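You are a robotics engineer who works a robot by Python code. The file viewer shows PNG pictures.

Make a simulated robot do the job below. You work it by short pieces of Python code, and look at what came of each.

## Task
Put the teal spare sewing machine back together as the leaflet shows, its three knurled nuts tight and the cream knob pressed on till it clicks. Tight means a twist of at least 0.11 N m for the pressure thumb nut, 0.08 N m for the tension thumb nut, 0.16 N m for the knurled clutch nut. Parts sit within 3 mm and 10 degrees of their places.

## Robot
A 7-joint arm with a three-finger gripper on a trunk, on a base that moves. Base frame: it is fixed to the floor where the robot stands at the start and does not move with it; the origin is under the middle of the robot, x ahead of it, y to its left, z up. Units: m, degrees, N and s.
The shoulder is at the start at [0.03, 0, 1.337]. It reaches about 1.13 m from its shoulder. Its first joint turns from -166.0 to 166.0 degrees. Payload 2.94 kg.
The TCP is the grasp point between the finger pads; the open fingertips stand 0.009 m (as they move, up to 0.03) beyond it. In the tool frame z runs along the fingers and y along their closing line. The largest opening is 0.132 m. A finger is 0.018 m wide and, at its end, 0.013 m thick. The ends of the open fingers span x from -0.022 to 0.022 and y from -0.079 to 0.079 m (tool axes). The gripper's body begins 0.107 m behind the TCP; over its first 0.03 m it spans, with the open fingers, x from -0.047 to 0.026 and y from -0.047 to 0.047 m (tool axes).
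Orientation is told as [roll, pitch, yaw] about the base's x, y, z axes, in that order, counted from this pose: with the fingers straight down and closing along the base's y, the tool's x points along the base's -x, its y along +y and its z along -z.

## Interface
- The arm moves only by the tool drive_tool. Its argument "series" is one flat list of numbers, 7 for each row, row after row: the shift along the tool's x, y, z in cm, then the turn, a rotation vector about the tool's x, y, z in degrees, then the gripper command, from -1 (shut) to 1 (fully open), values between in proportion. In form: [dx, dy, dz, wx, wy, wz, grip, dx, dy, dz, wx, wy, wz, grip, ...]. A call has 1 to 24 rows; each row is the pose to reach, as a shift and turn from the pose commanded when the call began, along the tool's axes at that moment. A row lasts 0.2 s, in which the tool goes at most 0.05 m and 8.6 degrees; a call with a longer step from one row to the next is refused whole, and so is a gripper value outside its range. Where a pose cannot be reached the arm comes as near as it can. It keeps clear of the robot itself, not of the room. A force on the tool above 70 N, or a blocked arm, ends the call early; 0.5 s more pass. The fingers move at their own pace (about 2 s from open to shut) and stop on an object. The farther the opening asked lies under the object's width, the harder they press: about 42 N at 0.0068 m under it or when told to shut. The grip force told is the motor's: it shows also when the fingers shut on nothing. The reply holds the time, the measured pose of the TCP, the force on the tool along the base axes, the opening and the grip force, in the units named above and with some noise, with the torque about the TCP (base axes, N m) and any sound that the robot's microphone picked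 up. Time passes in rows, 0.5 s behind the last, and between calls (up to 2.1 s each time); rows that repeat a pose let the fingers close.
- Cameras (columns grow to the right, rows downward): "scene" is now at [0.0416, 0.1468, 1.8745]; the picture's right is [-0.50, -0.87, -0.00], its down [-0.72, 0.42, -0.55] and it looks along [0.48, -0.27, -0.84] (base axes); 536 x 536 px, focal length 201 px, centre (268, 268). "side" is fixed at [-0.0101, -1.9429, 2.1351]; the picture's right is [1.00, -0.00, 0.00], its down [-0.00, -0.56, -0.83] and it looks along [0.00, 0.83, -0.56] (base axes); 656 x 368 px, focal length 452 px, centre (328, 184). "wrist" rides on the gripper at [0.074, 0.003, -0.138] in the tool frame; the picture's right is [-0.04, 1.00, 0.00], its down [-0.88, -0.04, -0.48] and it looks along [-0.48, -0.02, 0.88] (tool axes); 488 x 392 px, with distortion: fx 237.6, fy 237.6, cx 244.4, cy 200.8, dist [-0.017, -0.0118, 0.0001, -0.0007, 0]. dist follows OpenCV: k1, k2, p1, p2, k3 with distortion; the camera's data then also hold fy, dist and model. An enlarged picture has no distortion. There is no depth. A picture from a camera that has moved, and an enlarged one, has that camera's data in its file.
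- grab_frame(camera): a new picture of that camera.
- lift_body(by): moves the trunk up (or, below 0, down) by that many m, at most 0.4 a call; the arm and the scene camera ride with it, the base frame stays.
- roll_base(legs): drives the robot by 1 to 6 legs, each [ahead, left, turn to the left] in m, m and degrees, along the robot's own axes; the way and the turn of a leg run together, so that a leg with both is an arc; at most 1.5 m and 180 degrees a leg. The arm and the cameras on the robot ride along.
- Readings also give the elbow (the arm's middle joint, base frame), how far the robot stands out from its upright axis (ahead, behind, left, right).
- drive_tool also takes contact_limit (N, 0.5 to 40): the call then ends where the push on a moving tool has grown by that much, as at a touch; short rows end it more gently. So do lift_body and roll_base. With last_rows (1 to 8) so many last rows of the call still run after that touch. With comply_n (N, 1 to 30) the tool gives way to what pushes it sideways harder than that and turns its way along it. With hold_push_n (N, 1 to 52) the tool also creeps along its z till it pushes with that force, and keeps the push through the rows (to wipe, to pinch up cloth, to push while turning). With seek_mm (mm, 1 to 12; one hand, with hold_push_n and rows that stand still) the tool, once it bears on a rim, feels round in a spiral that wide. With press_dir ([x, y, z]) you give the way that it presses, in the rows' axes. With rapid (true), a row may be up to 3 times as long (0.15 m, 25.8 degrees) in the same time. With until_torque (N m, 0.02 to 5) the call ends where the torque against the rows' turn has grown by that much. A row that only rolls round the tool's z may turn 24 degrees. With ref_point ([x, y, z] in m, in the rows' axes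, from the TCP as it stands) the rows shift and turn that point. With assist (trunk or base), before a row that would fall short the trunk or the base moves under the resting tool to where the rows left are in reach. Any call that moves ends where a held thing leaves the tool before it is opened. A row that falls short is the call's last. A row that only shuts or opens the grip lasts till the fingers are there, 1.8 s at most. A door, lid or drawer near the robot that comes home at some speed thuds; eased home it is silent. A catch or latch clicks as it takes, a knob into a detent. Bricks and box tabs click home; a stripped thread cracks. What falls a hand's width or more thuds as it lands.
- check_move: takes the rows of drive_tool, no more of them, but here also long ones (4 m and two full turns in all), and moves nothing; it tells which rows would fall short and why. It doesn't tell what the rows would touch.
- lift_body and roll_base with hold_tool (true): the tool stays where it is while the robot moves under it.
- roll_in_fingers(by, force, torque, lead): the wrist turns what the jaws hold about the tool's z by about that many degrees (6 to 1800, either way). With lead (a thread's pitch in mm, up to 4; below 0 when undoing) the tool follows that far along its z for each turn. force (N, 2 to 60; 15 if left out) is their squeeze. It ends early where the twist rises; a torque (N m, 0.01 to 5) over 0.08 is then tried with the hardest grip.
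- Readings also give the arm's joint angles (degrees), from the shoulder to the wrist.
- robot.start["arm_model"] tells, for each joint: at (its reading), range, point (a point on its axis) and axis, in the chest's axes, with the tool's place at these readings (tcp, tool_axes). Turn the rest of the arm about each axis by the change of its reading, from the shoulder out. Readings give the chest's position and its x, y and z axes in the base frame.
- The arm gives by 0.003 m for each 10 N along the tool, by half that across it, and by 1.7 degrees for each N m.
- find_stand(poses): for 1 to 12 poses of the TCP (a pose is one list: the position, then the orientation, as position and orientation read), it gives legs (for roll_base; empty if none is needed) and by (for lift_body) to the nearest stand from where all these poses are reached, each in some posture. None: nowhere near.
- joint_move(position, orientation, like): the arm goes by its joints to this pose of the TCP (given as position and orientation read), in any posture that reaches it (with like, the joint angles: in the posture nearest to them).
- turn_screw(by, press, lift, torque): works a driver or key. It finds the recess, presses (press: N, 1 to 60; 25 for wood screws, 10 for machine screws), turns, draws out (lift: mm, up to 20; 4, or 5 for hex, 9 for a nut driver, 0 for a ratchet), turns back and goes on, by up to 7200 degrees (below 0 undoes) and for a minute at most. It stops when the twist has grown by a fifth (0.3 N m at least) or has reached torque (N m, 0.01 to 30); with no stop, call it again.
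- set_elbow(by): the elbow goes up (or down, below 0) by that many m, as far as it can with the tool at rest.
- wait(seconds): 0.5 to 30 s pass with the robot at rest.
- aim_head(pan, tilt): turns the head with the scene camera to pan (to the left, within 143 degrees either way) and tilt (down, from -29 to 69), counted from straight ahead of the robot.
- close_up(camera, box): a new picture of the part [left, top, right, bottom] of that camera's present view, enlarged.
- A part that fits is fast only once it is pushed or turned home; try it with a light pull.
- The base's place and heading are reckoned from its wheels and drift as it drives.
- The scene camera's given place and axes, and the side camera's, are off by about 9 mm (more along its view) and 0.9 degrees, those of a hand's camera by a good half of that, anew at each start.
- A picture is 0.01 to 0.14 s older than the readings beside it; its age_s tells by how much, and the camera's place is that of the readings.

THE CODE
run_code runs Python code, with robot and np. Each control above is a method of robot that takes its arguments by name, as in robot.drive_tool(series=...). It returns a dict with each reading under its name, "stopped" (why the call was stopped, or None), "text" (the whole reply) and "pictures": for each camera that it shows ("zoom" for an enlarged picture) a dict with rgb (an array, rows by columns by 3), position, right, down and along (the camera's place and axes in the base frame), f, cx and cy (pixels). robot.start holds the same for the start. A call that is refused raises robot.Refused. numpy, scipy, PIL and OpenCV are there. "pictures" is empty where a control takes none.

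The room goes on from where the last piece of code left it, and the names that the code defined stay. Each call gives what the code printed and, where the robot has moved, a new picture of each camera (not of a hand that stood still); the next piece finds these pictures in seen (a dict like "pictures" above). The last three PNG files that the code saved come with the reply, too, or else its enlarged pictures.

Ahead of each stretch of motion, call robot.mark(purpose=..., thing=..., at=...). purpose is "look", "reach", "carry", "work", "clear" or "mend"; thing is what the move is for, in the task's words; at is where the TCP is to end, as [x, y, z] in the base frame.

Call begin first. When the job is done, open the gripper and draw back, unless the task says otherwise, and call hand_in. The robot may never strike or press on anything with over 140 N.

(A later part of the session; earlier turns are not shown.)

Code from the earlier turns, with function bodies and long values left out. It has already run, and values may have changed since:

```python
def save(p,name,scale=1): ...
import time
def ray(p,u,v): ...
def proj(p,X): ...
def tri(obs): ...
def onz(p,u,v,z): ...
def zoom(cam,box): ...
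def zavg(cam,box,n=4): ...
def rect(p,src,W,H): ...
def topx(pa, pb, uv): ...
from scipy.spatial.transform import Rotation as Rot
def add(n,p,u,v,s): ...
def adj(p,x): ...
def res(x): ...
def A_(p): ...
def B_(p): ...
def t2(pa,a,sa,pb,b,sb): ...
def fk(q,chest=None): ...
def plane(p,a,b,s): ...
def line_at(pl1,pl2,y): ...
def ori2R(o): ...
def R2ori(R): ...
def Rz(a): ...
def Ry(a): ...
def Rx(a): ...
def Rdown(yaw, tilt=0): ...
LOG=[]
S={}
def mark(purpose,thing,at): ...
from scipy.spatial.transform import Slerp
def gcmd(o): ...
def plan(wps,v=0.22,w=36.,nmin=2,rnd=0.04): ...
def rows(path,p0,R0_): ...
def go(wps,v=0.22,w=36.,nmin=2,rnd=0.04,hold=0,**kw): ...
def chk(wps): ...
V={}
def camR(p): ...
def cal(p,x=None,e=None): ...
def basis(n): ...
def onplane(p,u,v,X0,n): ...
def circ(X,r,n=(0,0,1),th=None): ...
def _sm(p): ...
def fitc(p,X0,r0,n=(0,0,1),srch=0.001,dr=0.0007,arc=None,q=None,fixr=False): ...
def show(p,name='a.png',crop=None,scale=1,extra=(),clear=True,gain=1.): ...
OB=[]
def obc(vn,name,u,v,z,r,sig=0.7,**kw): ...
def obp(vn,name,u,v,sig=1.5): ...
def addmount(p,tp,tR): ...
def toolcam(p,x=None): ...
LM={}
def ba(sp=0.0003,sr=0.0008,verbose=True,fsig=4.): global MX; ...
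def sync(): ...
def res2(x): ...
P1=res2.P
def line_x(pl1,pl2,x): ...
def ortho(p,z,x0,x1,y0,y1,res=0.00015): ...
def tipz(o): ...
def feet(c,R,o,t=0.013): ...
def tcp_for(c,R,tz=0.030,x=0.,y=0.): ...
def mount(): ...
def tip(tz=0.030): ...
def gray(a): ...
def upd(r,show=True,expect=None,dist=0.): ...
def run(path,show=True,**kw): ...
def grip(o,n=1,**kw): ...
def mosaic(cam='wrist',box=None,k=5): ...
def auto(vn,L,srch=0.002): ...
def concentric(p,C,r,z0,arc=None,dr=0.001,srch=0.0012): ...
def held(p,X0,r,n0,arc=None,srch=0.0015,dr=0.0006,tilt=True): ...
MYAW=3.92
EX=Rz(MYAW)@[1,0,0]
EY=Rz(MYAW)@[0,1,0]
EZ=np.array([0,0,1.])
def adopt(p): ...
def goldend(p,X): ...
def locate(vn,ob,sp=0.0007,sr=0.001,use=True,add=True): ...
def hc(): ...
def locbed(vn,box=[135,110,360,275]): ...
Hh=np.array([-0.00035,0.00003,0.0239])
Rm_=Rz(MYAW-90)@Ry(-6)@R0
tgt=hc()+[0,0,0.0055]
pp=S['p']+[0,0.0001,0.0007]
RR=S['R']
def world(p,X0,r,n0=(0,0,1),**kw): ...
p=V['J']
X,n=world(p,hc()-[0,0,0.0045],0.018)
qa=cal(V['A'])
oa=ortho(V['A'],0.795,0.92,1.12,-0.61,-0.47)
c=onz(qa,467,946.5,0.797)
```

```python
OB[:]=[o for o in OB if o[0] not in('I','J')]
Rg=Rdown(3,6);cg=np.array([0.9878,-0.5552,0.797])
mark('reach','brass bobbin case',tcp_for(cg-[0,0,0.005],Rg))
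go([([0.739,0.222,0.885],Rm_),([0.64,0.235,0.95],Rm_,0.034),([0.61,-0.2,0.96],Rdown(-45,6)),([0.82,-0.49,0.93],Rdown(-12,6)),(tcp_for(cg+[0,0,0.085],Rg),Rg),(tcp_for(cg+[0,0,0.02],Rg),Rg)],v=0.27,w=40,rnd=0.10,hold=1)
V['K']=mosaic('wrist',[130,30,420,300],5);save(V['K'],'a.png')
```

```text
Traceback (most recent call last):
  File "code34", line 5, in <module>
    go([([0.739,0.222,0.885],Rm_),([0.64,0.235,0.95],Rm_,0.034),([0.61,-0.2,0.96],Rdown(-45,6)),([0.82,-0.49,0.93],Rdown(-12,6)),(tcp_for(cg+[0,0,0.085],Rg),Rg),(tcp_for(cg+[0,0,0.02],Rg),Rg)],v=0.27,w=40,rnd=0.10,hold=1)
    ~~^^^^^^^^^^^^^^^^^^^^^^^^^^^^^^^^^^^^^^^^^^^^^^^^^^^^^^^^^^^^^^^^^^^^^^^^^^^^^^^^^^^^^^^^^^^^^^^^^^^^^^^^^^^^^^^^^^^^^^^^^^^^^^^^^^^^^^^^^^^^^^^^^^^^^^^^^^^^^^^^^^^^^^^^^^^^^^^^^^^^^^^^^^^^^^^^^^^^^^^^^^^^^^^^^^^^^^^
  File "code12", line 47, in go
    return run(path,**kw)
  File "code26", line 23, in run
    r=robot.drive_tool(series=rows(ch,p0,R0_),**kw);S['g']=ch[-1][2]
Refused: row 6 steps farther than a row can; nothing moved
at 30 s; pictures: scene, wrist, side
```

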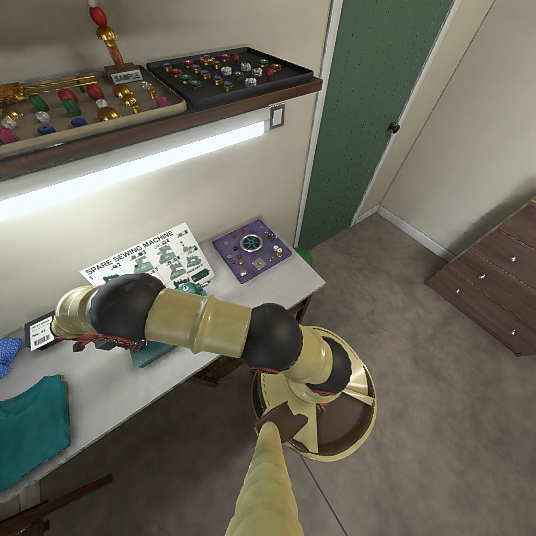

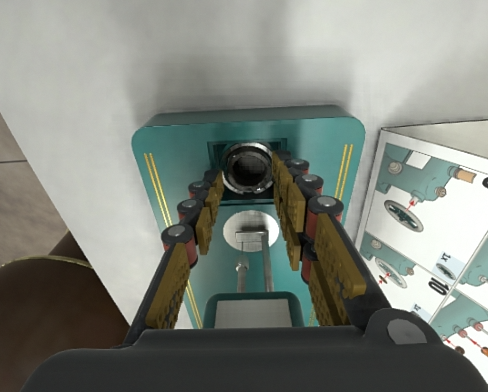

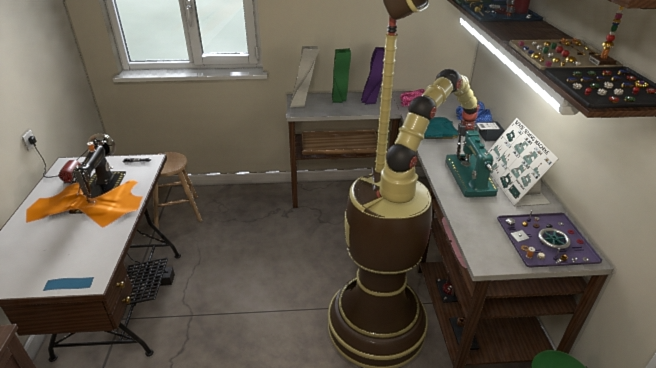

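```python
def plan(wps,v=0.22,w=36.,nmin=2,rnd=0.04,start=None,room=23):
    v=min(v,0.245);w=min(w,42)
    Ps=[S['p'] if start is None else start[0]];Rs=[S['R'] if start is None else start[1]];Gs=[S['g']]
    for wp in wps:
        Ps.append(np.array(wp[0],float));Rs.append(Rs[-1] if len(wp)<2 or wp[1] is None else wp[1]);Gs.append(Gs[-1] if len(wp)<3 or wp[2] is None else wp[2])
    Ps=np.array(Ps);RR=Rot.from_matrix(np.array(Rs))
    seg=np.maximum(np.linalg.norm(np.diff(Ps,axis=0),axis=1)/v,np.degrees((RR[:-1].inv()*RR[1:]).magnitude())/w)+1e-4
    T=np.r_[0,np.cumsum(seg)];sl=Slerp(T,RR)
    def lin(t): return np.array([np.interp(t,T,Ps[:,k]) for k in range(3)])
    def pos(t):
        for i in range(1,len(T)-1):
            h=min(0.45*seg[i-1],0.45*seg[i],rnd/v)
            if abs(t-T[i])<h:
                u=(t-T[i]+h)/(2*h);return (1-u)**2*lin(T[i]-h)+2*u*(1-u)*Ps[i]+u*u*lin(T[i]+h)
        return lin(t)
    parts=int(np.ceil(T[-1]/(room*0.2-0.5)));L=T[-1]/parts;out=[]
    for j in range(parts):
        ta=min(0.5,L);TT=L+ta;n=max(nmin,int(np.ceil(TT/0.2)))
        for k in range(1,n+1):
            t=TT*k/n
            s=j*L+(t*t/(2*ta) if t<ta else (L-(TT-t)**2/(2*ta) if t>TT-ta else t-ta/2))
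            s=min(max(s,0),T[-1]);i=max(min(np.searchsorted(T,s,side='left'),len(T)-1),1)
            out.append((pos(s),sl(s).as_matrix(),Gs[i]))
    plan.n=n;plan.parts=parts
    return out
def boxpts(x0,x1,y0,y1,z0,z1,d=0.008):
    g=[np.linspace(a,b,max(2,int(abs(b-a)/d)+1)) for a,b in((x0,x1),(y0,y1),(z0,z1))];G=np.stack(np.meshgrid(*g,indexing='ij'),-1)
    m=np.zeros(G.shape[:3],bool);m[[0,-1]]=1;m[:,[0,-1]]=1;m[:,:,[0,-1]]=1;return G[m]
def cylpts(r,z0,z1): return np.array([[r*np.cos(t),r*np.sin(t),z] for t in np.linspace(0,2*np.pi,24,endpoint=False) for z in np.arange(z0,z1+1e-6,0.01)])
_u=np.random.RandomState(0).randn(300,3);_u/=np.linalg.norm(_u,axis=1)[:,None]
BODY=np.vstack([boxpts(-.026,.026,-.047,.047,-.165,-.107),boxpts(-.047,-.026,-.025,.025,-.16,-.115),boxpts(.066,.097,-.016,.02,-.168,-.134),boxpts(.03,.066,-.006,.01,-.175,-.145),cylpts(.038,-.2,-.15),cylpts(.045,-.25,-.2),_u*0.05+[0,0,-.268]])
def gpts(o):
    tz=tipz(o);L=[BODY]
    for xa,xb,s in[(-.009,.009,-1),(.004,.022,1),(-.022,-.004,1)]:
        L.append(boxpts(xa,xb,s*o/2,s*(o/2+.013),tz-.02,tz,0.005));L.append(boxpts(xa-.002,xb+.002,s*o/2,s*(o/2+.024),tz-.085,tz-.02));L.append(boxpts(xa-.002,xb+.002,s*.02,s*max(.047,o/2+.024),-.107,tz-.085))
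    return np.vstack(L)
def dbox(P,c,h,R=np.eye(3)):
    q=np.abs((P-c)@R)-h;return np.linalg.norm(np.maximum(q,0),axis=1)+np.minimum(q.max(1),0)
def dcyl(P,a,b,r):
    a=np.array(a);b=np.array(b);L=np.linalg.norm(b-a);n=(b-a)/L;t=(P-a)@n;q=np.stack([np.linalg.norm(P-a-np.outer(t,n),axis=1)-r,np.abs(t-L/2)-L/2],1);return np.linalg.norm(np.maximum(q,0),axis=1)+np.minimum(q.max(1),0)
def M(x,y,z): return hc()*[1,1,0]+EX*x+EY*y+EZ*z   # machine frame: origin under the well's centre
RM=Rz(MYAW)
_l=np.cross(P1['TL']-P1['TR'],P1['BR']-P1['TR']);_l/=np.linalg.norm(_l);_a=(P1['TL']-P1['TR'])/np.linalg.norm(P1['TL']-P1['TR']);_b=np.cross(_l,_a)
OBS={'bed':lambda P:dbox(P,M(0,-.139,.798),[.089,.179,.02],RM),'head':lambda P:dbox(P,M(0,-.061,.95),[.03,.022,.064],RM),'arm':lambda P:dcyl(P,M(0,-.07,.972),M(0,-.27,.972),.031),
 'pillar':lambda P:dcyl(P,M(0,-.265,.81),M(0,-.265,1.008),.036),'pstud':lambda P:dcyl(P,M(.006,-.06,1.0),M(.006,-.06,1.047),.003),'tstud':lambda P:dcyl(P,M(-.066,-.06,.947),M(-.03,-.06,.947),.003),'tbase':lambda P:dcyl(P,M(-.033,-.06,.947),M(-.02,-.06,.947),.015),
 'kshaft':lambda P:dcyl(P,M(-.047,-.264,.883),M(-.03,-.264,.883),.003),'kdial':lambda P:dcyl(P,M(-.037,-.264,.883),M(-.02,-.264,.883),.021),'shaft':lambda P:dcyl(P,M(0,-.354,.97),M(0,-.3,.97),.007),'sboss':lambda P:dcyl(P,M(0,-.315,.97),M(0,-.29,.97),.018),
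 'boss1':lambda P:dcyl(P,M(.002,-.136,1),M(.002,-.136,1.014),.014),'boss2':lambda P:dcyl(P,M(.002,-.196,1),M(.002,-.196,1.014),.014),'wpin':lambda P:dcyl(P,M(.002,-.265,1),M(.002,-.265,1.025),.003),
 'leaflet':lambda P:dbox(P,(P1['TL']+P1['BR'])/2,[.21,.152,.002],np.stack([_a,_b,_l],1)),'lamp':lambda P:dbox(P,np.array([.823,0,1.445]),[.048,.6,.037],Rz(4.3)),
 'wall':lambda P:(1.166-0.0725*(P[:,1]+.443))-P[:,0],'bench':lambda P:P[:,2]-0.782,
 'pin1':lambda P:dcyl(P,[.9338,-.301,.78],[.9338,-.301,.844],.003),'pin2':lambda P:dcyl(P,[.9535,-.5543,.78],[.9535,-.5543,.844],.003),'spool':lambda P:dcyl(P,[.8516,-.5378,.78],[.8516,-.5378,.824],.013),'wheel':lambda P:dcyl(P,[.9924,-.4417,.78],[.9924,-.4417,.812],.064),
 'pspring':lambda P:dcyl(P,[.954,-.579,.78],[.954,-.579,.806],.007)}
def clear(path,lim=0.015,heldr=None):
    best={};prev=(S['p'],S['R'],S['g'])
    for i,(p,R,g) in enumerate(path):
        G=gpts(max(g,S['open'] if g<S['open'] and g==S['g'] else g))
        if heldr is not None:G=np.vstack([G,heldr])
        for pp in((p+prev[0])/2,p):
            P=G@R.T+pp
            for k,f in OBS.items():
                d=f(P).min()
                if d<best.get(k,(9,))[0]:best[k]=(round(float(d),4),i)
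        prev=(p,R,g)
    print('clearance',{k:v for k,v in best.items() if v[0]<lim},'rows',len(path));return min(v[0] for v in best.values())
def run(path,show=True,chunks=None,**kw):
    p0,R0_=S['p'],S['R'];chunks=chunks or [path]
    for ch in chunks:
        r=robot.drive_tool(series=rows(ch,p0,R0_),**kw);S['g']=ch[-1][2]
        dist=np.linalg.norm(ch[-1][0]-p0)+0.2*Rot.from_matrix(ch[-1][1]@R0_.T).magnitude()
        free=not r['stopped'] and not any(k in kw for k in('hold_push_n','comply_n'))
        upd(r,show,(ch[-1][0],ch[-1][1]) if free else None,dist)
        p0,R0_=ch[-1][0],ch[-1][1]
        if r['stopped']: break
    if show: print('   meas err mm',np.round((S['pm']-path[-1][0])*1000,1),'q',S['q'],'elbow',r['elbow'])
    return r
def go(wps,v=0.22,w=36.,nmin=2,rnd=0.04,hold=0,need=None,dry=False,heldr=None,tail=(),**kw):
    path=plan(wps,v,w,nmin,rnd,room=24-hold-len(tail));n=plan.n;ch=[path[i:i+n] for i in range(0,len(path),n)]
    ex=[path[-1]]*hold+[(path[-1][0],path[-1][1],g) for g in tail];ch[-1]=ch[-1]+ex
    if need is not None or dry:
        d=clear(path,heldr=heldr)
        if dry:return path
        if d<need: raise RuntimeError('too close')
    return run(path+ex,chunks=ch,**kw)
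go([([0.739,0.222,0.885],Rm_),([0.615,0.235,0.95],Rm_,0.034),([0.61,-0.2,0.96],Rdown(-45,6)),([0.82,-0.49,0.93],Rdown(-12,6)),(tcp_for(cg+[0,0,0.085],Rg),Rg),(tcp_for(cg+[0,0,0.02],Rg),Rg)],v=0.24,w=40,rnd=0.10,hold=1,need=0.0)
V['K']=mosaic('wrist',[130,30,420,300],5);save(V['K'],'a.png')
```

```text
clearance {'bed': (0.0049, 0), 'head': (0.0088, 0), 'pin2': (0.0131, 31)} rows 32
t 33.3 p [0.6239, -0.1896, 0.9575] o [0.1, -5.8, -45.3] F [0.1, -0.3, 0.0] T [0.03, 0.0, 0.02] open 0.0336 gf 0.0 stop None []
t 37.7 p [0.986, -0.5546, 0.8475] o [0.1, -5.8, 3.0] F [-0.8, 0.3, -0.2] T [-0.02, -0.01, 0.02] open 0.0336 gf 0.1 stop None []
   meas err mm [ 0.4 -0.1  0.5] q [ 20.7  38.9  25.9  66.4   3.7  43.1 -26.5] elbow [0.6348, -0.4376, 1.3586]
at 38 s; pictures: scene, wrist, side, a.png
```

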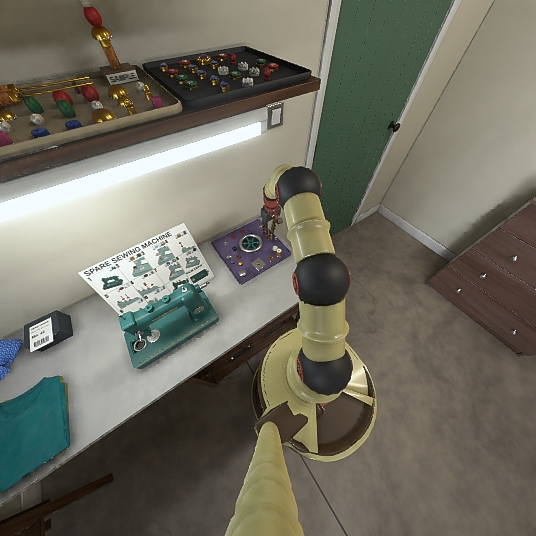

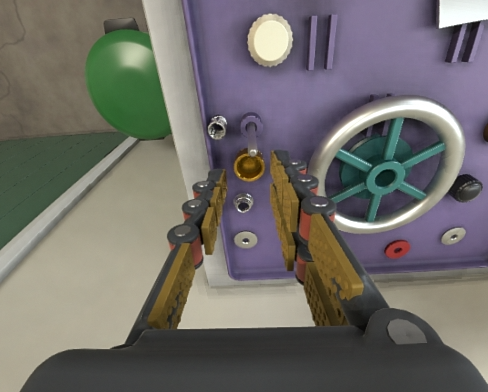

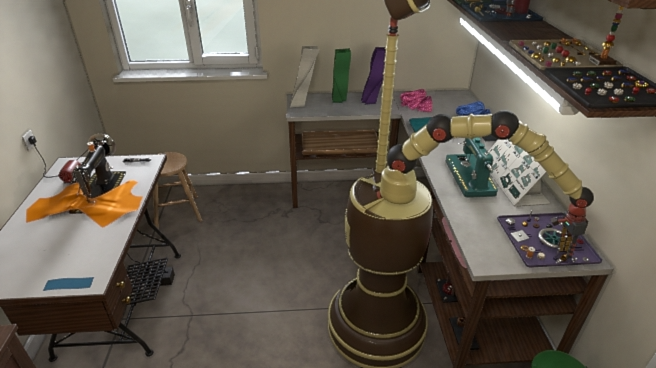

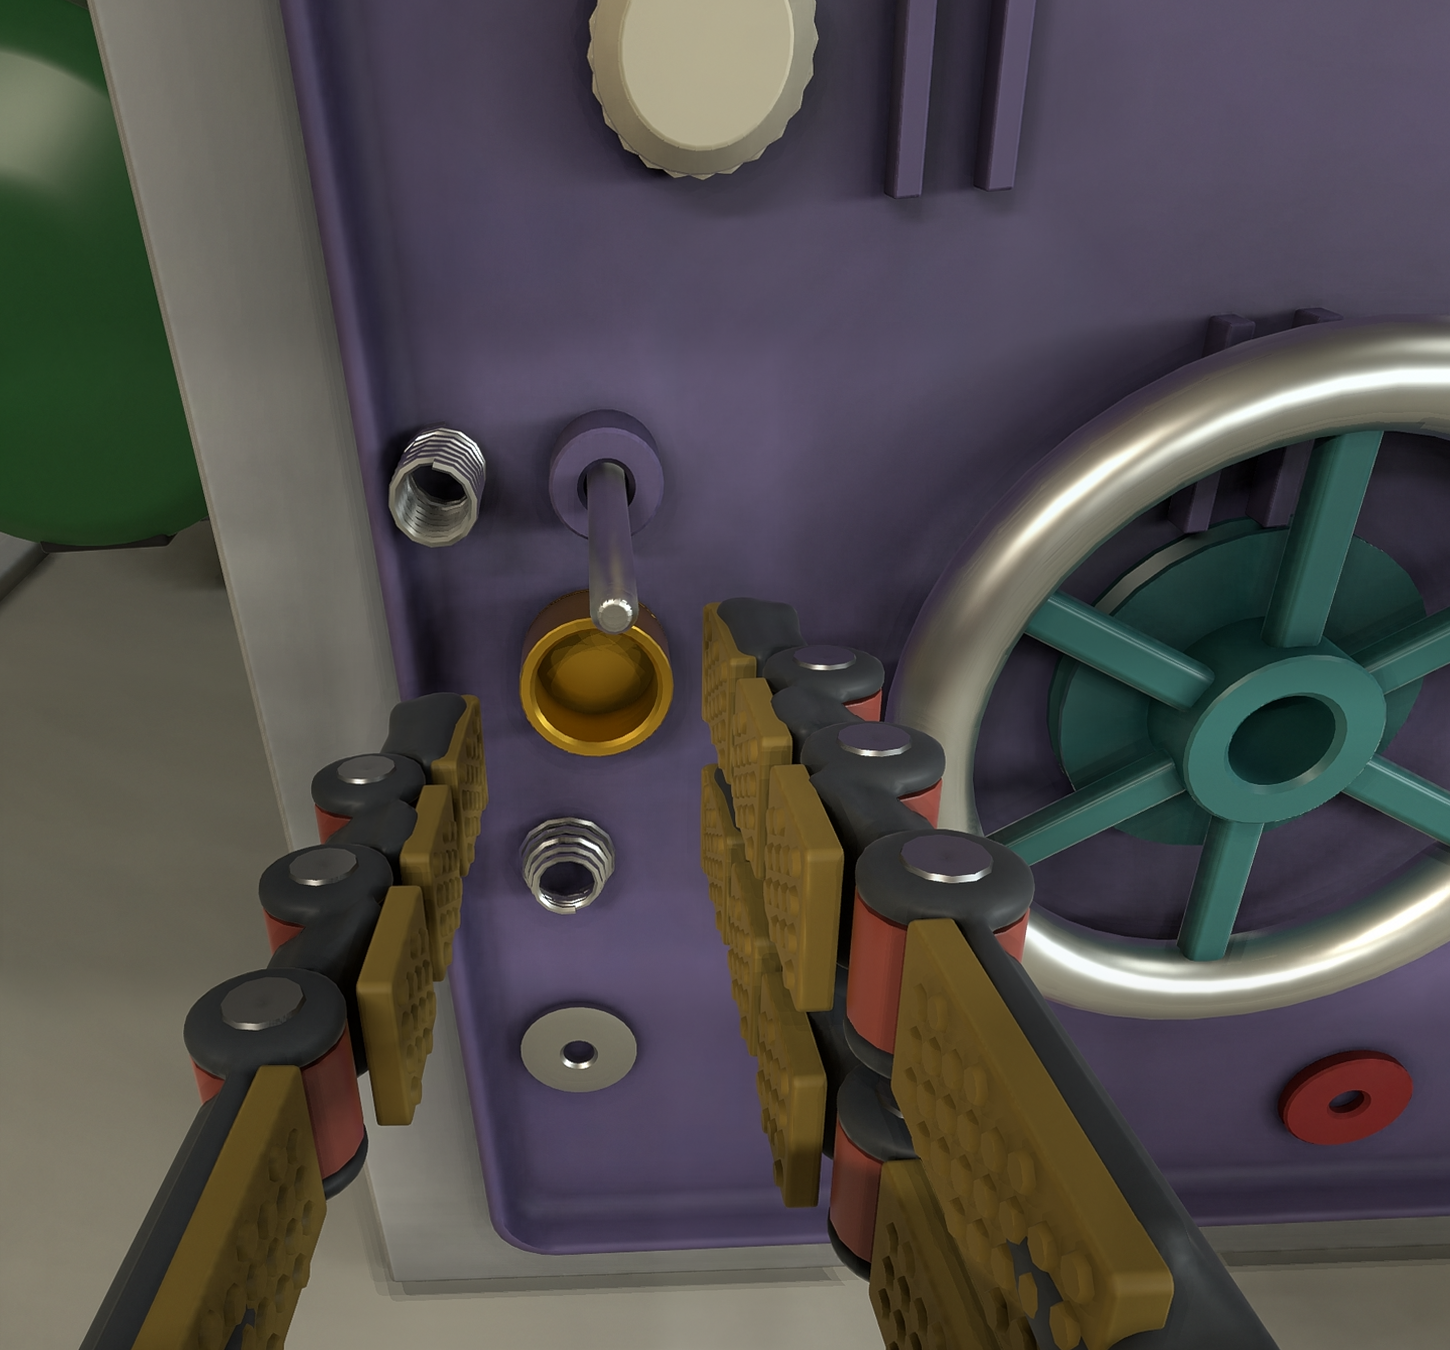

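```python
auto('K',[('discA',.0128),('red1',.014),('wheel',.00825)])
obc('K','case',596,687,0.797,0.013,dr=0.0004);obc('K','hold2',606,484,0.7935,0.0088,dr=0.0004);obp('K','pin2',614,616)
obc('A','hold2',447,834,0.7935,0.0088,dr=0.0004);obp('A','pin2',401,955)
OB[:]=[o for o in OB if not(o[0]=='A' and o[1]=='case')];obc('A','case',468,947,0.797,0.013,dr=0.0002,arc=(-110,150))
obc('K','pspring',434,504,0.804,0.0068,dr=0.0005);obc('A','pspring',345,864,0.804,0.0068,dr=0.0005)
obc('K','tspring',568,886,0.794,0.006,dr=0.0008);obc('A','tspring',481,1051,0.794,0.006,dr=0.0008);obc('B','tspring',732,1333,0.794,0.006,dr=0.0008)
t0=time.time();s=ba(sp=0.0006,sr=0.0012,verbose=False);print(time.time()-t0)
for n in('case','hold2','pin2','pspring','tspring','discA','red1','wheel'):print(n,LM[n])
print(V['K']['e'])
p=V['K'];X,rr,_=fitc(p,LM['case'],0.013);print(rr*2);print(concentric(p,LM['case'],rr,0.783,arc=(200,340),dr=0.0002))
show(p,'a.png',crop=(330,380,780,950),scale=2.2)
```

```text
K discA [1.1 1.  0. ] 25.95
K red1 [0.7 1.4 0. ] 27.4
K wheel [1.4 1.4 0. ] 16.94
K case [ 0.9892 -0.5545  0.797 ] 26.08 [595.9 688.6]
K hold2 [ 0.9558 -0.5535  0.7935] 18.0 [605.8 486.1]
A hold2 [ 0.9541 -0.5548  0.7935] 17.27 [446.7 838.4]
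A case [ 0.9878 -0.5552  0.797 ] 26.05 [467.1 946.5]
K pspring [ 0.9551 -0.5793  0.804 ] 13.5 [433.7 502. ]
A pspring [ 0.9542 -0.5802  0.804 ] 12.6 [340.8 864.2]
K tspring [ 1.032  -0.5593  0.794 ] 10.4 [566.6 882.5]
A tspring [ 1.0305 -0.5596  0.794 ] 10.1 [ 482.2 1052.5]
B tspring [ 1.0317 -0.5591  0.794 ] 11.56 [ 731.2 1334.9]
mount mm [-1.73  1.76 -1.79] +- [0.4  0.61 0.82] deg [-0.252 -0.451 -0.214] +- [0.144 0.111 0.11 ] cost 54.4 n 238
tips {'A': (0.1323, np.float64(0.0091)), 'B': (0.05, np.float64(0.0304)), 'C': (0.0418, np.float64(0.0302))}
2.1489410400390625
case [ 0.9889 -0.5549  0.7965]
hold2 [ 0.955  -0.5541  0.7939]
pin2 [ 0.9555 -0.5541  0.8433]
pspring [ 0.9545 -0.5798  0.8045]
tspring [ 1.0324 -0.5596  0.7928]
discA [ 1.0838 -0.5567  0.7856]
red1 [ 1.1083 -0.4451  0.7866]
wheel [ 0.9927 -0.4412  0.8056]
[-0.0005 -0.0004  0.     -0.0003 -0.0006  0.0004]
0.026159666666666664
(array([ 0.9889, -0.555 ,  0.7845]), np.float64(26.33))
at 38 s; pictures: a.png
```

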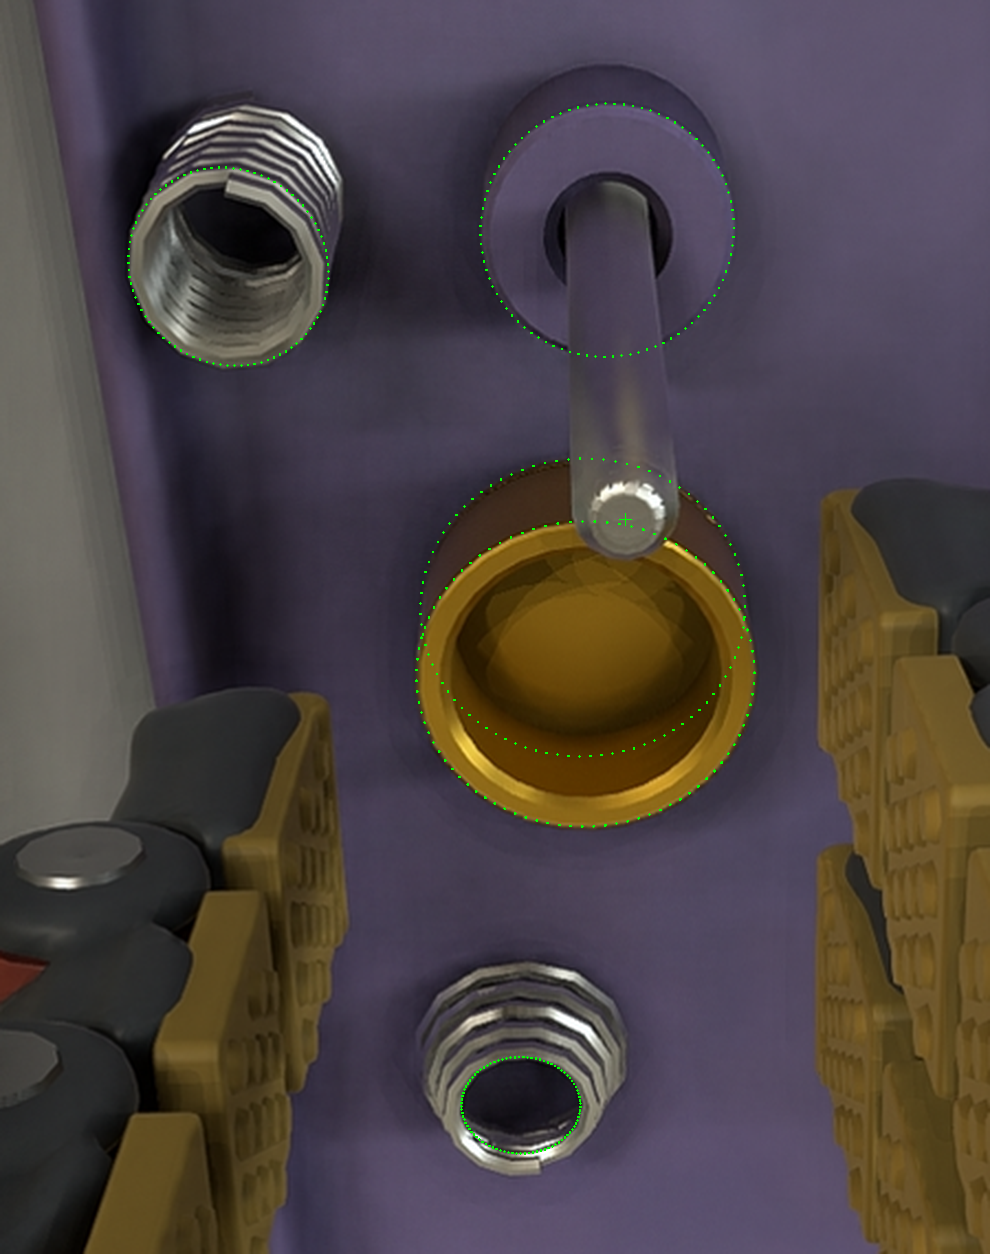

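```python
adopt(V['K'])
cg=LM['case']-[0,0,0.0045]
r=go([(tcp_for(cg,Rg,x=0.0002),Rg,0.0305)],v=0.04,hold=1,contact_limit=3)
if not r['stopped']:
    grip(0.0225,2)
p=V['L']=mosaic('wrist',[205,140,290,210],6)
up_t=Rg.T@[0,0,1];Hh,nh=held(p,[0,0,0.0255],0.01305,up_t);print(Hh*1000,np.degrees(nh-up_t));show(p,'a.png',scale=2)
```

```text
t 39.5 p [0.9873, -0.555, 0.8201] o [0.1, -5.7, 2.9] F [-0.1, -1.0, -0.6] T [0.03, -0.01, 0.0] open 0.031 gf 0.0 stop None []
   meas err mm [ 1.6  0.5 -1.6] q [ 20.6  41.2  26.4  65.3   3.8  41.5 -26.5] elbow [0.6413, -0.4402, 1.3448]
t 40.7 p [0.9873, -0.5547, 0.8201] o [0.0, -6.2, 3.1] F [0.0, 0.5, 0.1] T [0.01, 0.01, 0.04] open 0.0263 gf 15.0 stop None ['mean force: [0.13, -0.19, 0.19]']
[ 0.5077 -0.0186 24.1763] [ 0.2766 -0.0367 -0.0284]
at 41 s; pictures: scene, wrist, side, a.png
```

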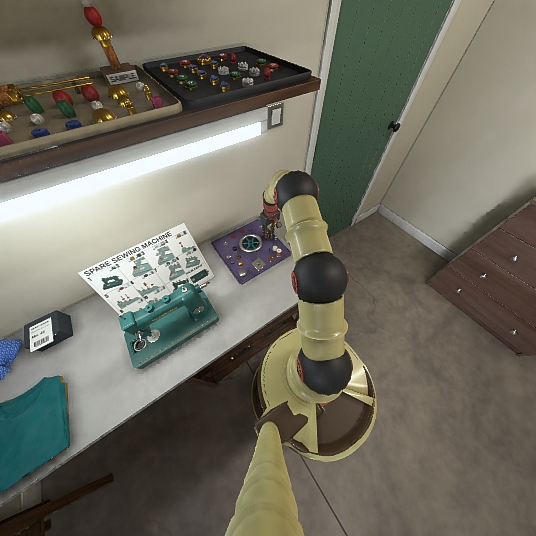

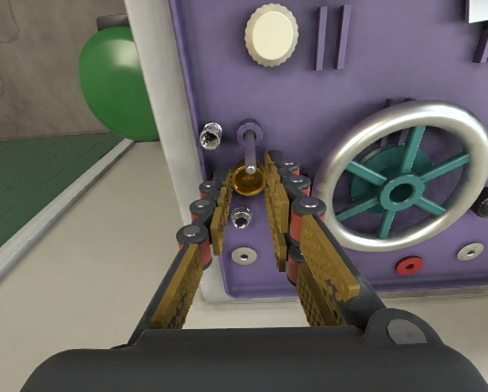

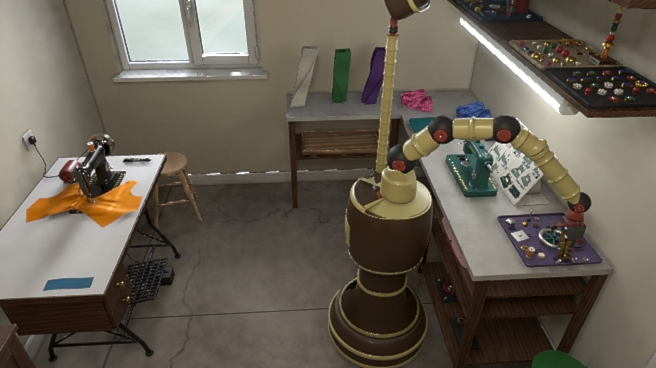

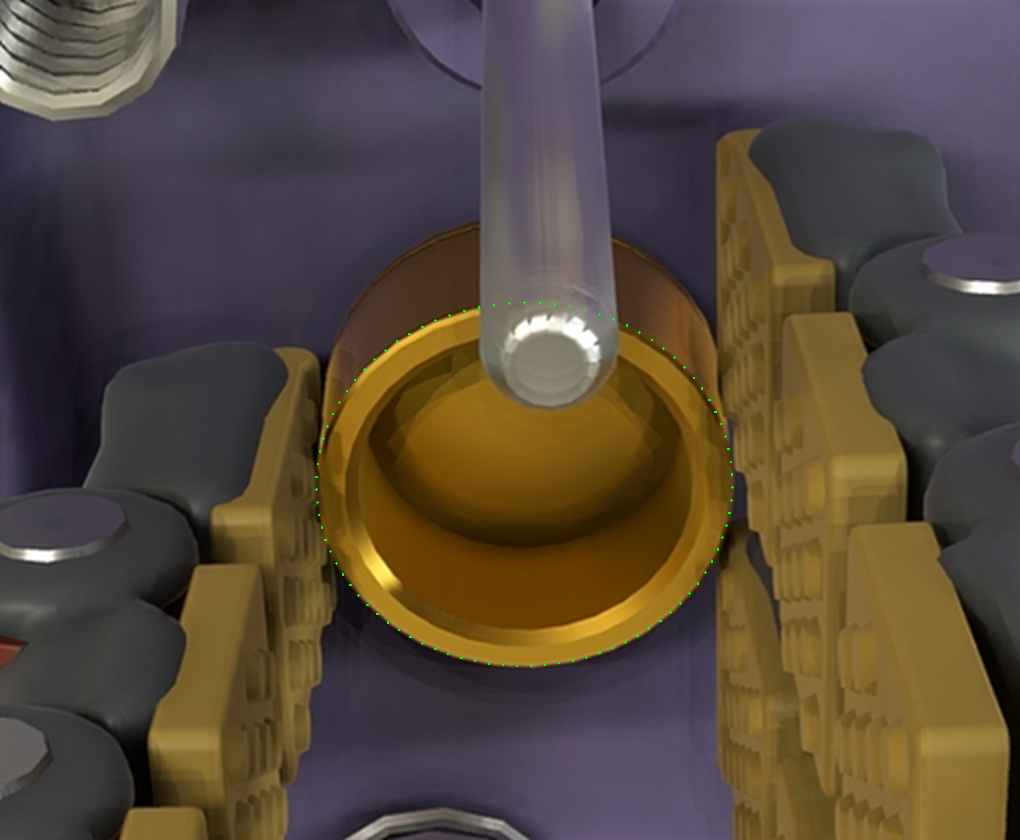

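```python
def cylheld(H,n,r,h):
    a,b,n=basis(n);return np.vstack([circ(H-n*t,r,n,np.linspace(0,6.28,16)) for t in np.linspace(0,h,3)])
mark('carry','brass bobbin case',hc()+[0,0,0.006]-Rm_@Hh)
go([(S['p']+[0.002,0,0.085],Rg),([0.80,-0.47,0.94],Rdown(-20,6)),([0.61,-0.2,0.96],Rdown(-55,6)),([0.615,0.225,0.95],Rm_),([0.738,0.225,0.885],Rm_),(hc()+[0,0,0.014]-Rm_@Hh,Rm_)],v=0.24,w=40,rnd=0.10,hold=3,need=0.0,heldr=cylheld(Hh,nh,0.013,0.006))
p=locbed('M');Hh2,nh2=held(p,Hh,0.01305,nh);print(Hh2*1000,np.degrees(nh2-up_t))
print('top vs well mm',((S['p']+S['R']@Hh-hc())*1000).round(2),np.degrees((S['R']@nh2)[:2]));show(p,'a.png',crop=(300,100,850,520),scale=2)
```

```text
clearance {'bed': (0.0059, 31), 'head': (0.0063, 31), 'bench': (0.0107, 0), 'pin2': (0.0105, 0), 'wheel': (0.0122, 0)} rows 32
t 45.0 p [0.6287, -0.2054, 0.956] o [0.1, -6.3, -53.5] F [-0.2, -0.6, -0.5] T [-0.02, 0.02, 0.02] open 0.0263 gf 14.5 stop None []
t 48.9 p [0.7401, 0.2073, 0.8525] o [0.2, -5.9, -86.0] F [-1.1, 0.1, 0.3] T [0.01, -0.02, -0.01] open 0.0263 gf 15.1 stop None ['mean force: [-0.24, -0.45, -0.43]']
   meas err mm [-0.4  1.8 -3.5] q [-51.1  36.   29.3  65.9  -5.3  52.7 140.3] elbow [0.52, -0.0339, 1.3652]
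loc M [ 0.46 -0.29  0.29] [-0. -0.  0.] {'nplate': 0.1}
loc M [ 0.56 -1.   -0.56] [-0.01 -0.   -0.  ] {'nplate': 0.3, 'g1': 0.2, 'g2': 0.1, 'g3': 0.1, 'g4': 0.0}
[-0.2958 -0.0548 26.1   ] [ 1.7337 -0.4177 -0.1541]
top vs well mm [ 0.29  0.75 10.02] [-0.7456  1.7007]
at 49 s; pictures: scene, wrist, side, a.png
```

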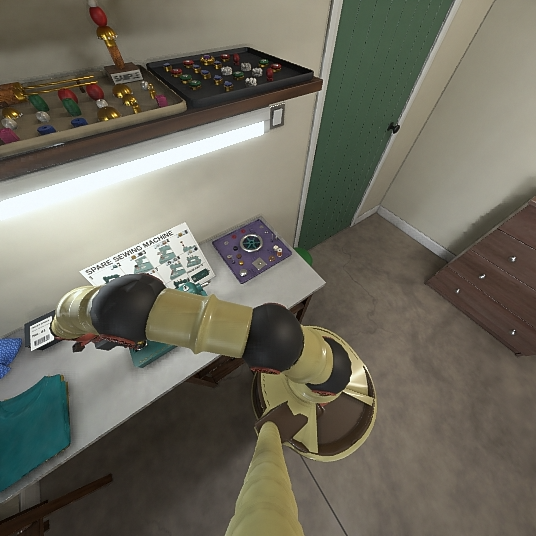

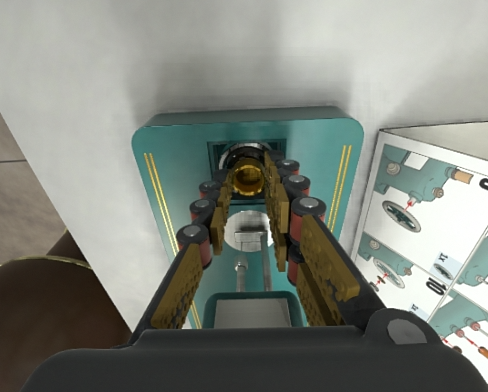

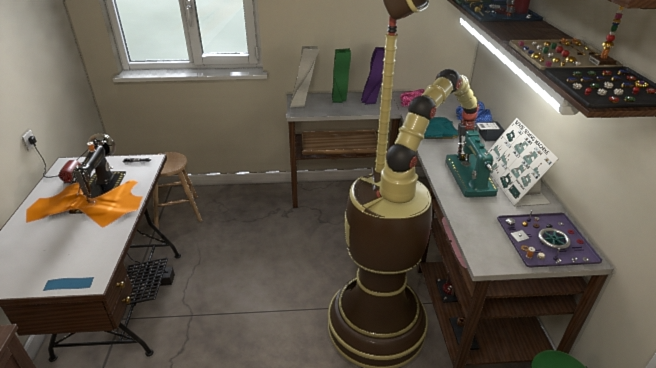

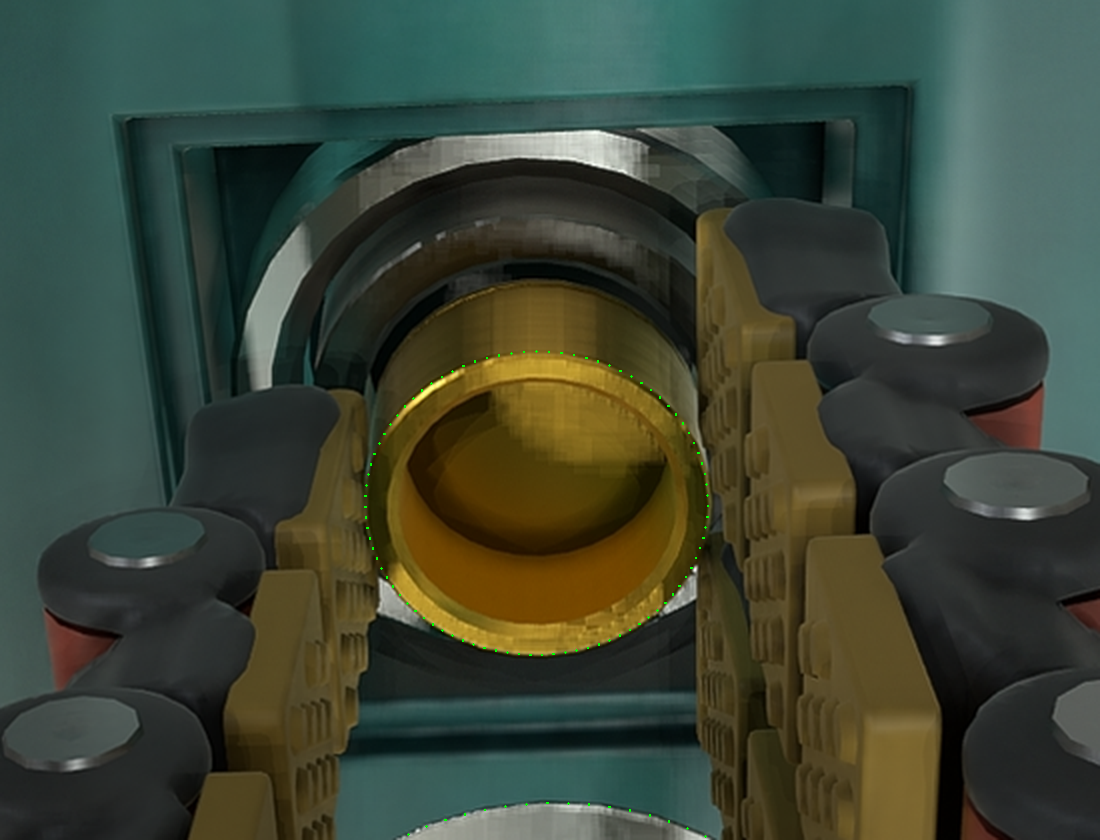

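```python
r=go([(hc()+[0,0,0.009]-Rm_@Hh,Rm_),(hc()+[0,0,0.0062]-Rm_@Hh,Rm_)],v=0.008,hold=1,contact_limit=2)
p=locbed('N');d=((S['p']+S['R']@Hh-hc())*1000).round(2);print('top vs well mm',d)
if np.hypot(*d[:2])<0.55:
    mark('clear','brass bobbin case',S['p'])
    grip(0.030,2)
    p=V['N2']=mosaic('wrist',[195,130,305,215],5)
    print(concentric(p,hc(),0.013,0.813,dr=0.0003))
show(p,'a.png',scale=2)
```

```text
t 50.5 p [0.7406, 0.2053, 0.8502] o [0.2, -5.9, -86.0] F [-0.8, -0.4, -0.3] T [-0.01, -0.03, 0.01] open 0.0263 gf 14.8 stop None []
   meas err mm [0.  0.5 2. ] q [-51.1  36.1  29.4  65.9  -5.3  52.7 140.3] elbow [0.5208, -0.0347, 1.3635]
loc N [ 0.15 -0.6   0.53] [-0. -0.  0.] {'nplate': 0.1}
loc N [0.05 0.79 1.95] [-0.01  0.    0.01] {'nplate': 0.4, 'g1': 0.2, 'g2': 0.3, 'g3': 0.1, 'g4': 0.1}
top vs well mm [0.07 0.91 8.62]
at 51 s; pictures: scene, wrist, side
```

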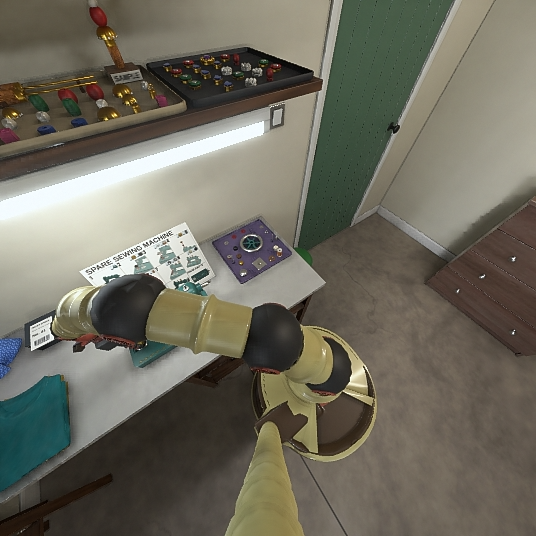

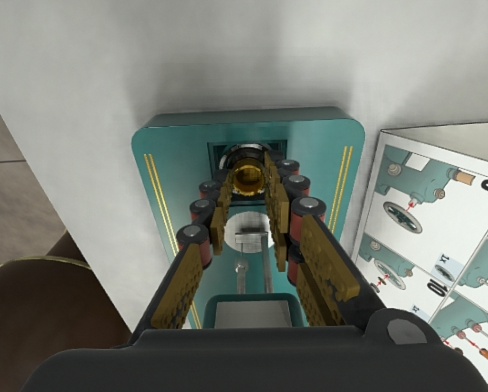

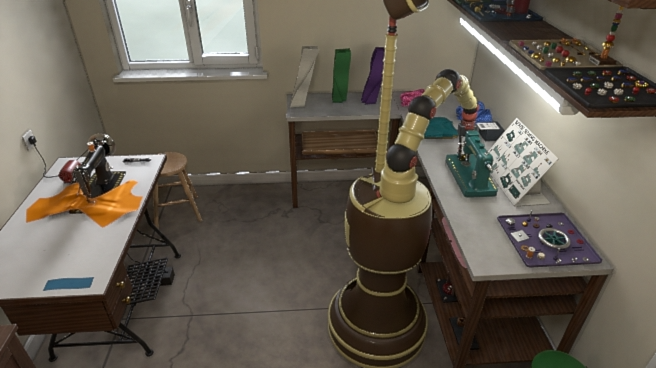

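```python
for l in LOG[4:]:
    ca=np.array(l['chest axes']);print(l['time'],l['position'],l['chest position'],ca[2,:2],l['robot x, y, heading'],l['trunk travel left (down, up)'],l['joint angles'])
show(V['N'],'a.png',crop=(300,100,850,520),scale=2)
```

```text
14.3 [1.022, -0.2912, 0.8447] [0.2752, -0.3066, 1.1277] [0.0064 0.0012] [0.2684, -0.3077, -0.1] [-0.191, 0.349] [-3.3, 40.4, 25.4, 64.7, -7.5, 47.2, 70.2]
16.1 [1.0217, -0.2918, 0.8218] [0.2752, -0.3066, 1.1277] [0.0064 0.0012] [0.2684, -0.3077, -0.1] [-0.191, 0.349] [-3.3, 41.9, 26.1, 64.3, -7.7, 45.4, 70.5]
17.4 [1.0221, -0.2916, 0.8219] [0.2751, -0.3065, 1.1277] [0.0062 0.0012] [0.2684, -0.3077, -0.1] [-0.191, 0.349] [-3.3, 41.7, 26.2, 64.4, -7.7, 44.9, 70.6]
22.3 [0.6065, 0.1685, 0.9681] [0.2721, -0.3018, 1.1287] [0.0029 0.0046] [0.2684, -0.3077, -0.1] [-0.191, 0.349] [-58.9, 14.0, 30.9, 85.5, -4.3, 54.2, 148.4]
24.6 [0.7395, 0.231, 0.8764] [0.2733, -0.3004, 1.128] [0.0042 0.0054] [0.2684, -0.3077, -0.1] [-0.191, 0.349] [-52.2, 37.6, 26.0, 64.0, -4.5, 56.5, 141.6]
26.6 [0.7407, 0.205, 0.8554] [0.2733, -0.3006, 1.128] [0.0041 0.0052] [0.2684, -0.3077, -0.1] [-0.191, 0.349] [-50.9, 36.3, 28.2, 66.7, -4.9, 52.8, 139.8]
28.5 [0.7404, 0.206, 0.8495] [0.2729, -0.3006, 1.128] [0.0038 0.0053] [0.2684, -0.3077, -0.1] [-0.192, 0.348] [-51.1, 36.8, 28.3, 66.5, -5.4, 52.7, 140.3]
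29.7 [0.7399, 0.2069, 0.8507] [0.2731, -0.3007, 1.128] [0.004  0.0052] [0.2685, -0.3077, -0.1] [-0.192, 0.348] [-51.0, 36.7, 28.2, 66.5, -5.3, 52.9, 140.6]
33.3 [0.6239, -0.1896, 0.9575] [0.2717, -0.3044, 1.1277] [0.0024 0.0016] [0.2684, -0.3077, -0.1] [-0.192, 0.348] [-24.0, -16.6, 38.1, 122.5, -9.5, 34.0, 77.0]
37.7 [0.986, -0.5546, 0.8475] [0.2741, -0.3078, 1.1273] [ 0.0059 -0.0012] [0.2685, -0.3077, -0.1] [-0.192, 0.348] [20.7, 38.9, 25.9, 66.4, 3.7, 43.1, -26.5]
39.5 [0.9873, -0.555, 0.8201] [0.2741, -0.3078, 1.1273] [ 0.006  -0.0012] [0.2684, -0.3077, -0.1] [-0.192, 0.348] [20.6, 41.2, 26.4, 65.3, 3.8, 41.5, -26.5]
40.7 [0.9873, -0.5547, 0.8201] [0.2741, -0.3077, 1.1273] [ 0.006  -0.0011] [0.2684, -0.3077, -0.1] [-0.192, 0.348] [20.5, 40.9, 26.6, 65.6, 3.8, 40.9, -26.5]
45.0 [0.6287, -0.2054, 0.956] [0.2716, -0.3057, 1.1278] [0.0023 0.0016] [0.2684, -0.3077, -0.1] [-0.192, 0.348] [-21.8, -16.9, 39.0, 122.0, -10.5, 34.5, 83.8]
48.9 [0.7401, 0.2073, 0.8525] [0.2729, -0.3006, 1.1279] [0.0042 0.0053] [0.2684, -0.3077, -0.1] [-0.192, 0.348] [-51.1, 36.0, 29.3, 65.9, -5.3, 52.7, 140.3]
50.5 [0.7406, 0.2053, 0.8502] [0.2729, -0.3006, 1.1279] [0.0041 0.0052] [0.2684, -0.3077, -0.1] [-0.192, 0.348] [-51.1, 36.1, 29.4, 65.9, -5.3, 52.7, 140.3]
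at 51 s; pictures: a.png
```

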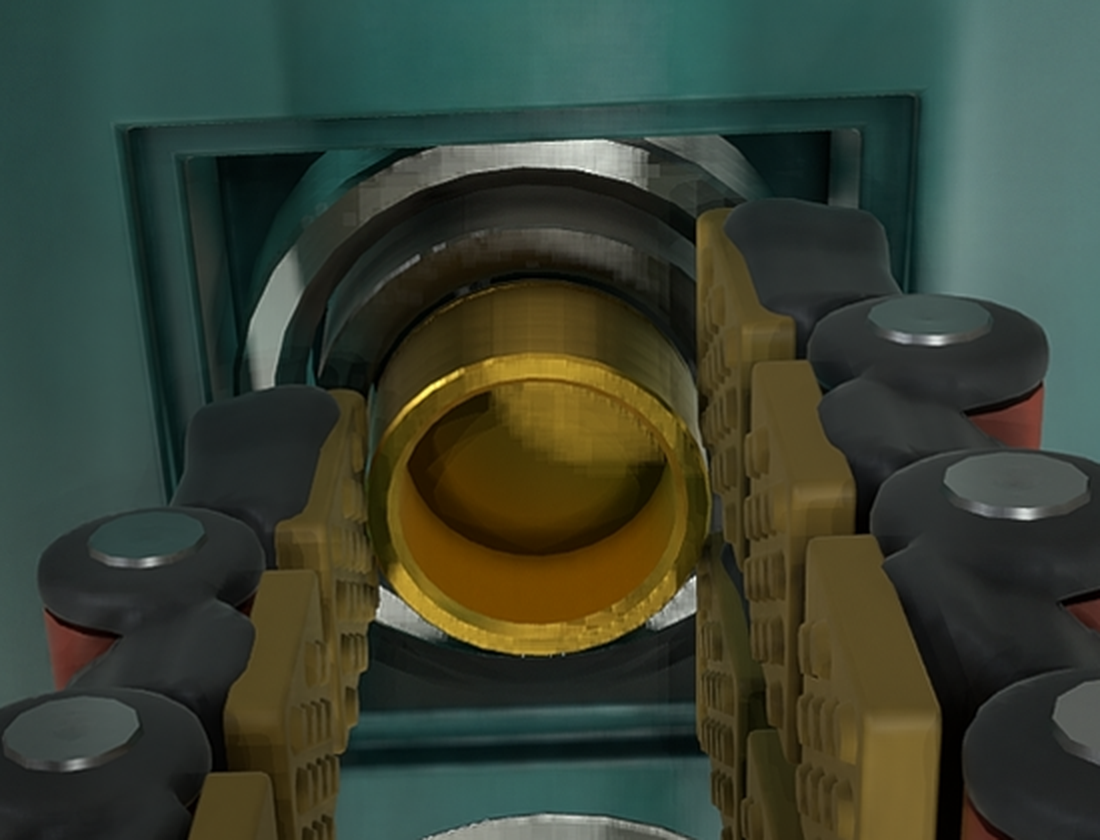

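```python
mark('carry','brass bobbin case',hc()+[0,0,0.006]-Rm_@Hh)
r=go([(hc()+[0,0,0.008]-Rm_@Hh,Rm_),(hc()+[0,0,0.0062]-Rm_@Hh,Rm_)],v=0.006,hold=2,contact_limit=2)
p=locbed('N');d=((S['p']+S['R']@Hh-hc())*1000).round(2);print('top vs well mm',d)
if np.hypot(*d[:2])<0.6:
    mark('clear','brass bobbin case',S['p'])
    grip(0.030,2)
    p=V['N2']=mosaic('wrist',[195,130,305,215],5)
    print(concentric(p,hc(),0.013,0.813,dr=0.0003));show(p,'a.png',scale=2)
else: show(p,'a.png',crop=(300,100,850,520),scale=2)
OB[:]=[o for o in OB if o[0] not in('M','N')]
```

```text
t 52.1 p [0.7398, 0.2057, 0.8489] o [0.2, -5.9, -86.0] F [0.8, 0.0, -0.4] T [0.02, -0.03, -0.05] open 0.0263 gf 14.3 stop None ['mean force: [-0.01, -0.36, -0.21]']
   meas err mm [-1.   0.5  1.2] q [-51.   36.1  29.5  66.   -5.4  52.4 140.3] elbow [0.5208, -0.0347, 1.3635]
loc N [-0.19 -0.44  0.38] [-0.  0. -0.] {'nplate': 0.1}
loc N [-0.17 -0.13  0.65] [-0.01  0.    0.  ] {'nplate': 0.4, 'g1': 0.2, 'g2': 0.1, 'g3': 0.1, 'g4': 0.1}
top vs well mm [-0.38 -0.01  7.11]
t 53.3 p [0.7414, 0.2052, 0.8496] o [-0.1, -5.9, -86.2] F [0.3, -0.4, -0.6] T [0.01, -0.03, -0.02] open 0.0299 gf 0.0 stop None ['mean force: [-0.13, 0.11, -0.19]']
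(array([0.7405, 0.203 , 0.8136]), np.float64(26.31))
at 53 s; pictures: scene, wrist, side, a.png
```

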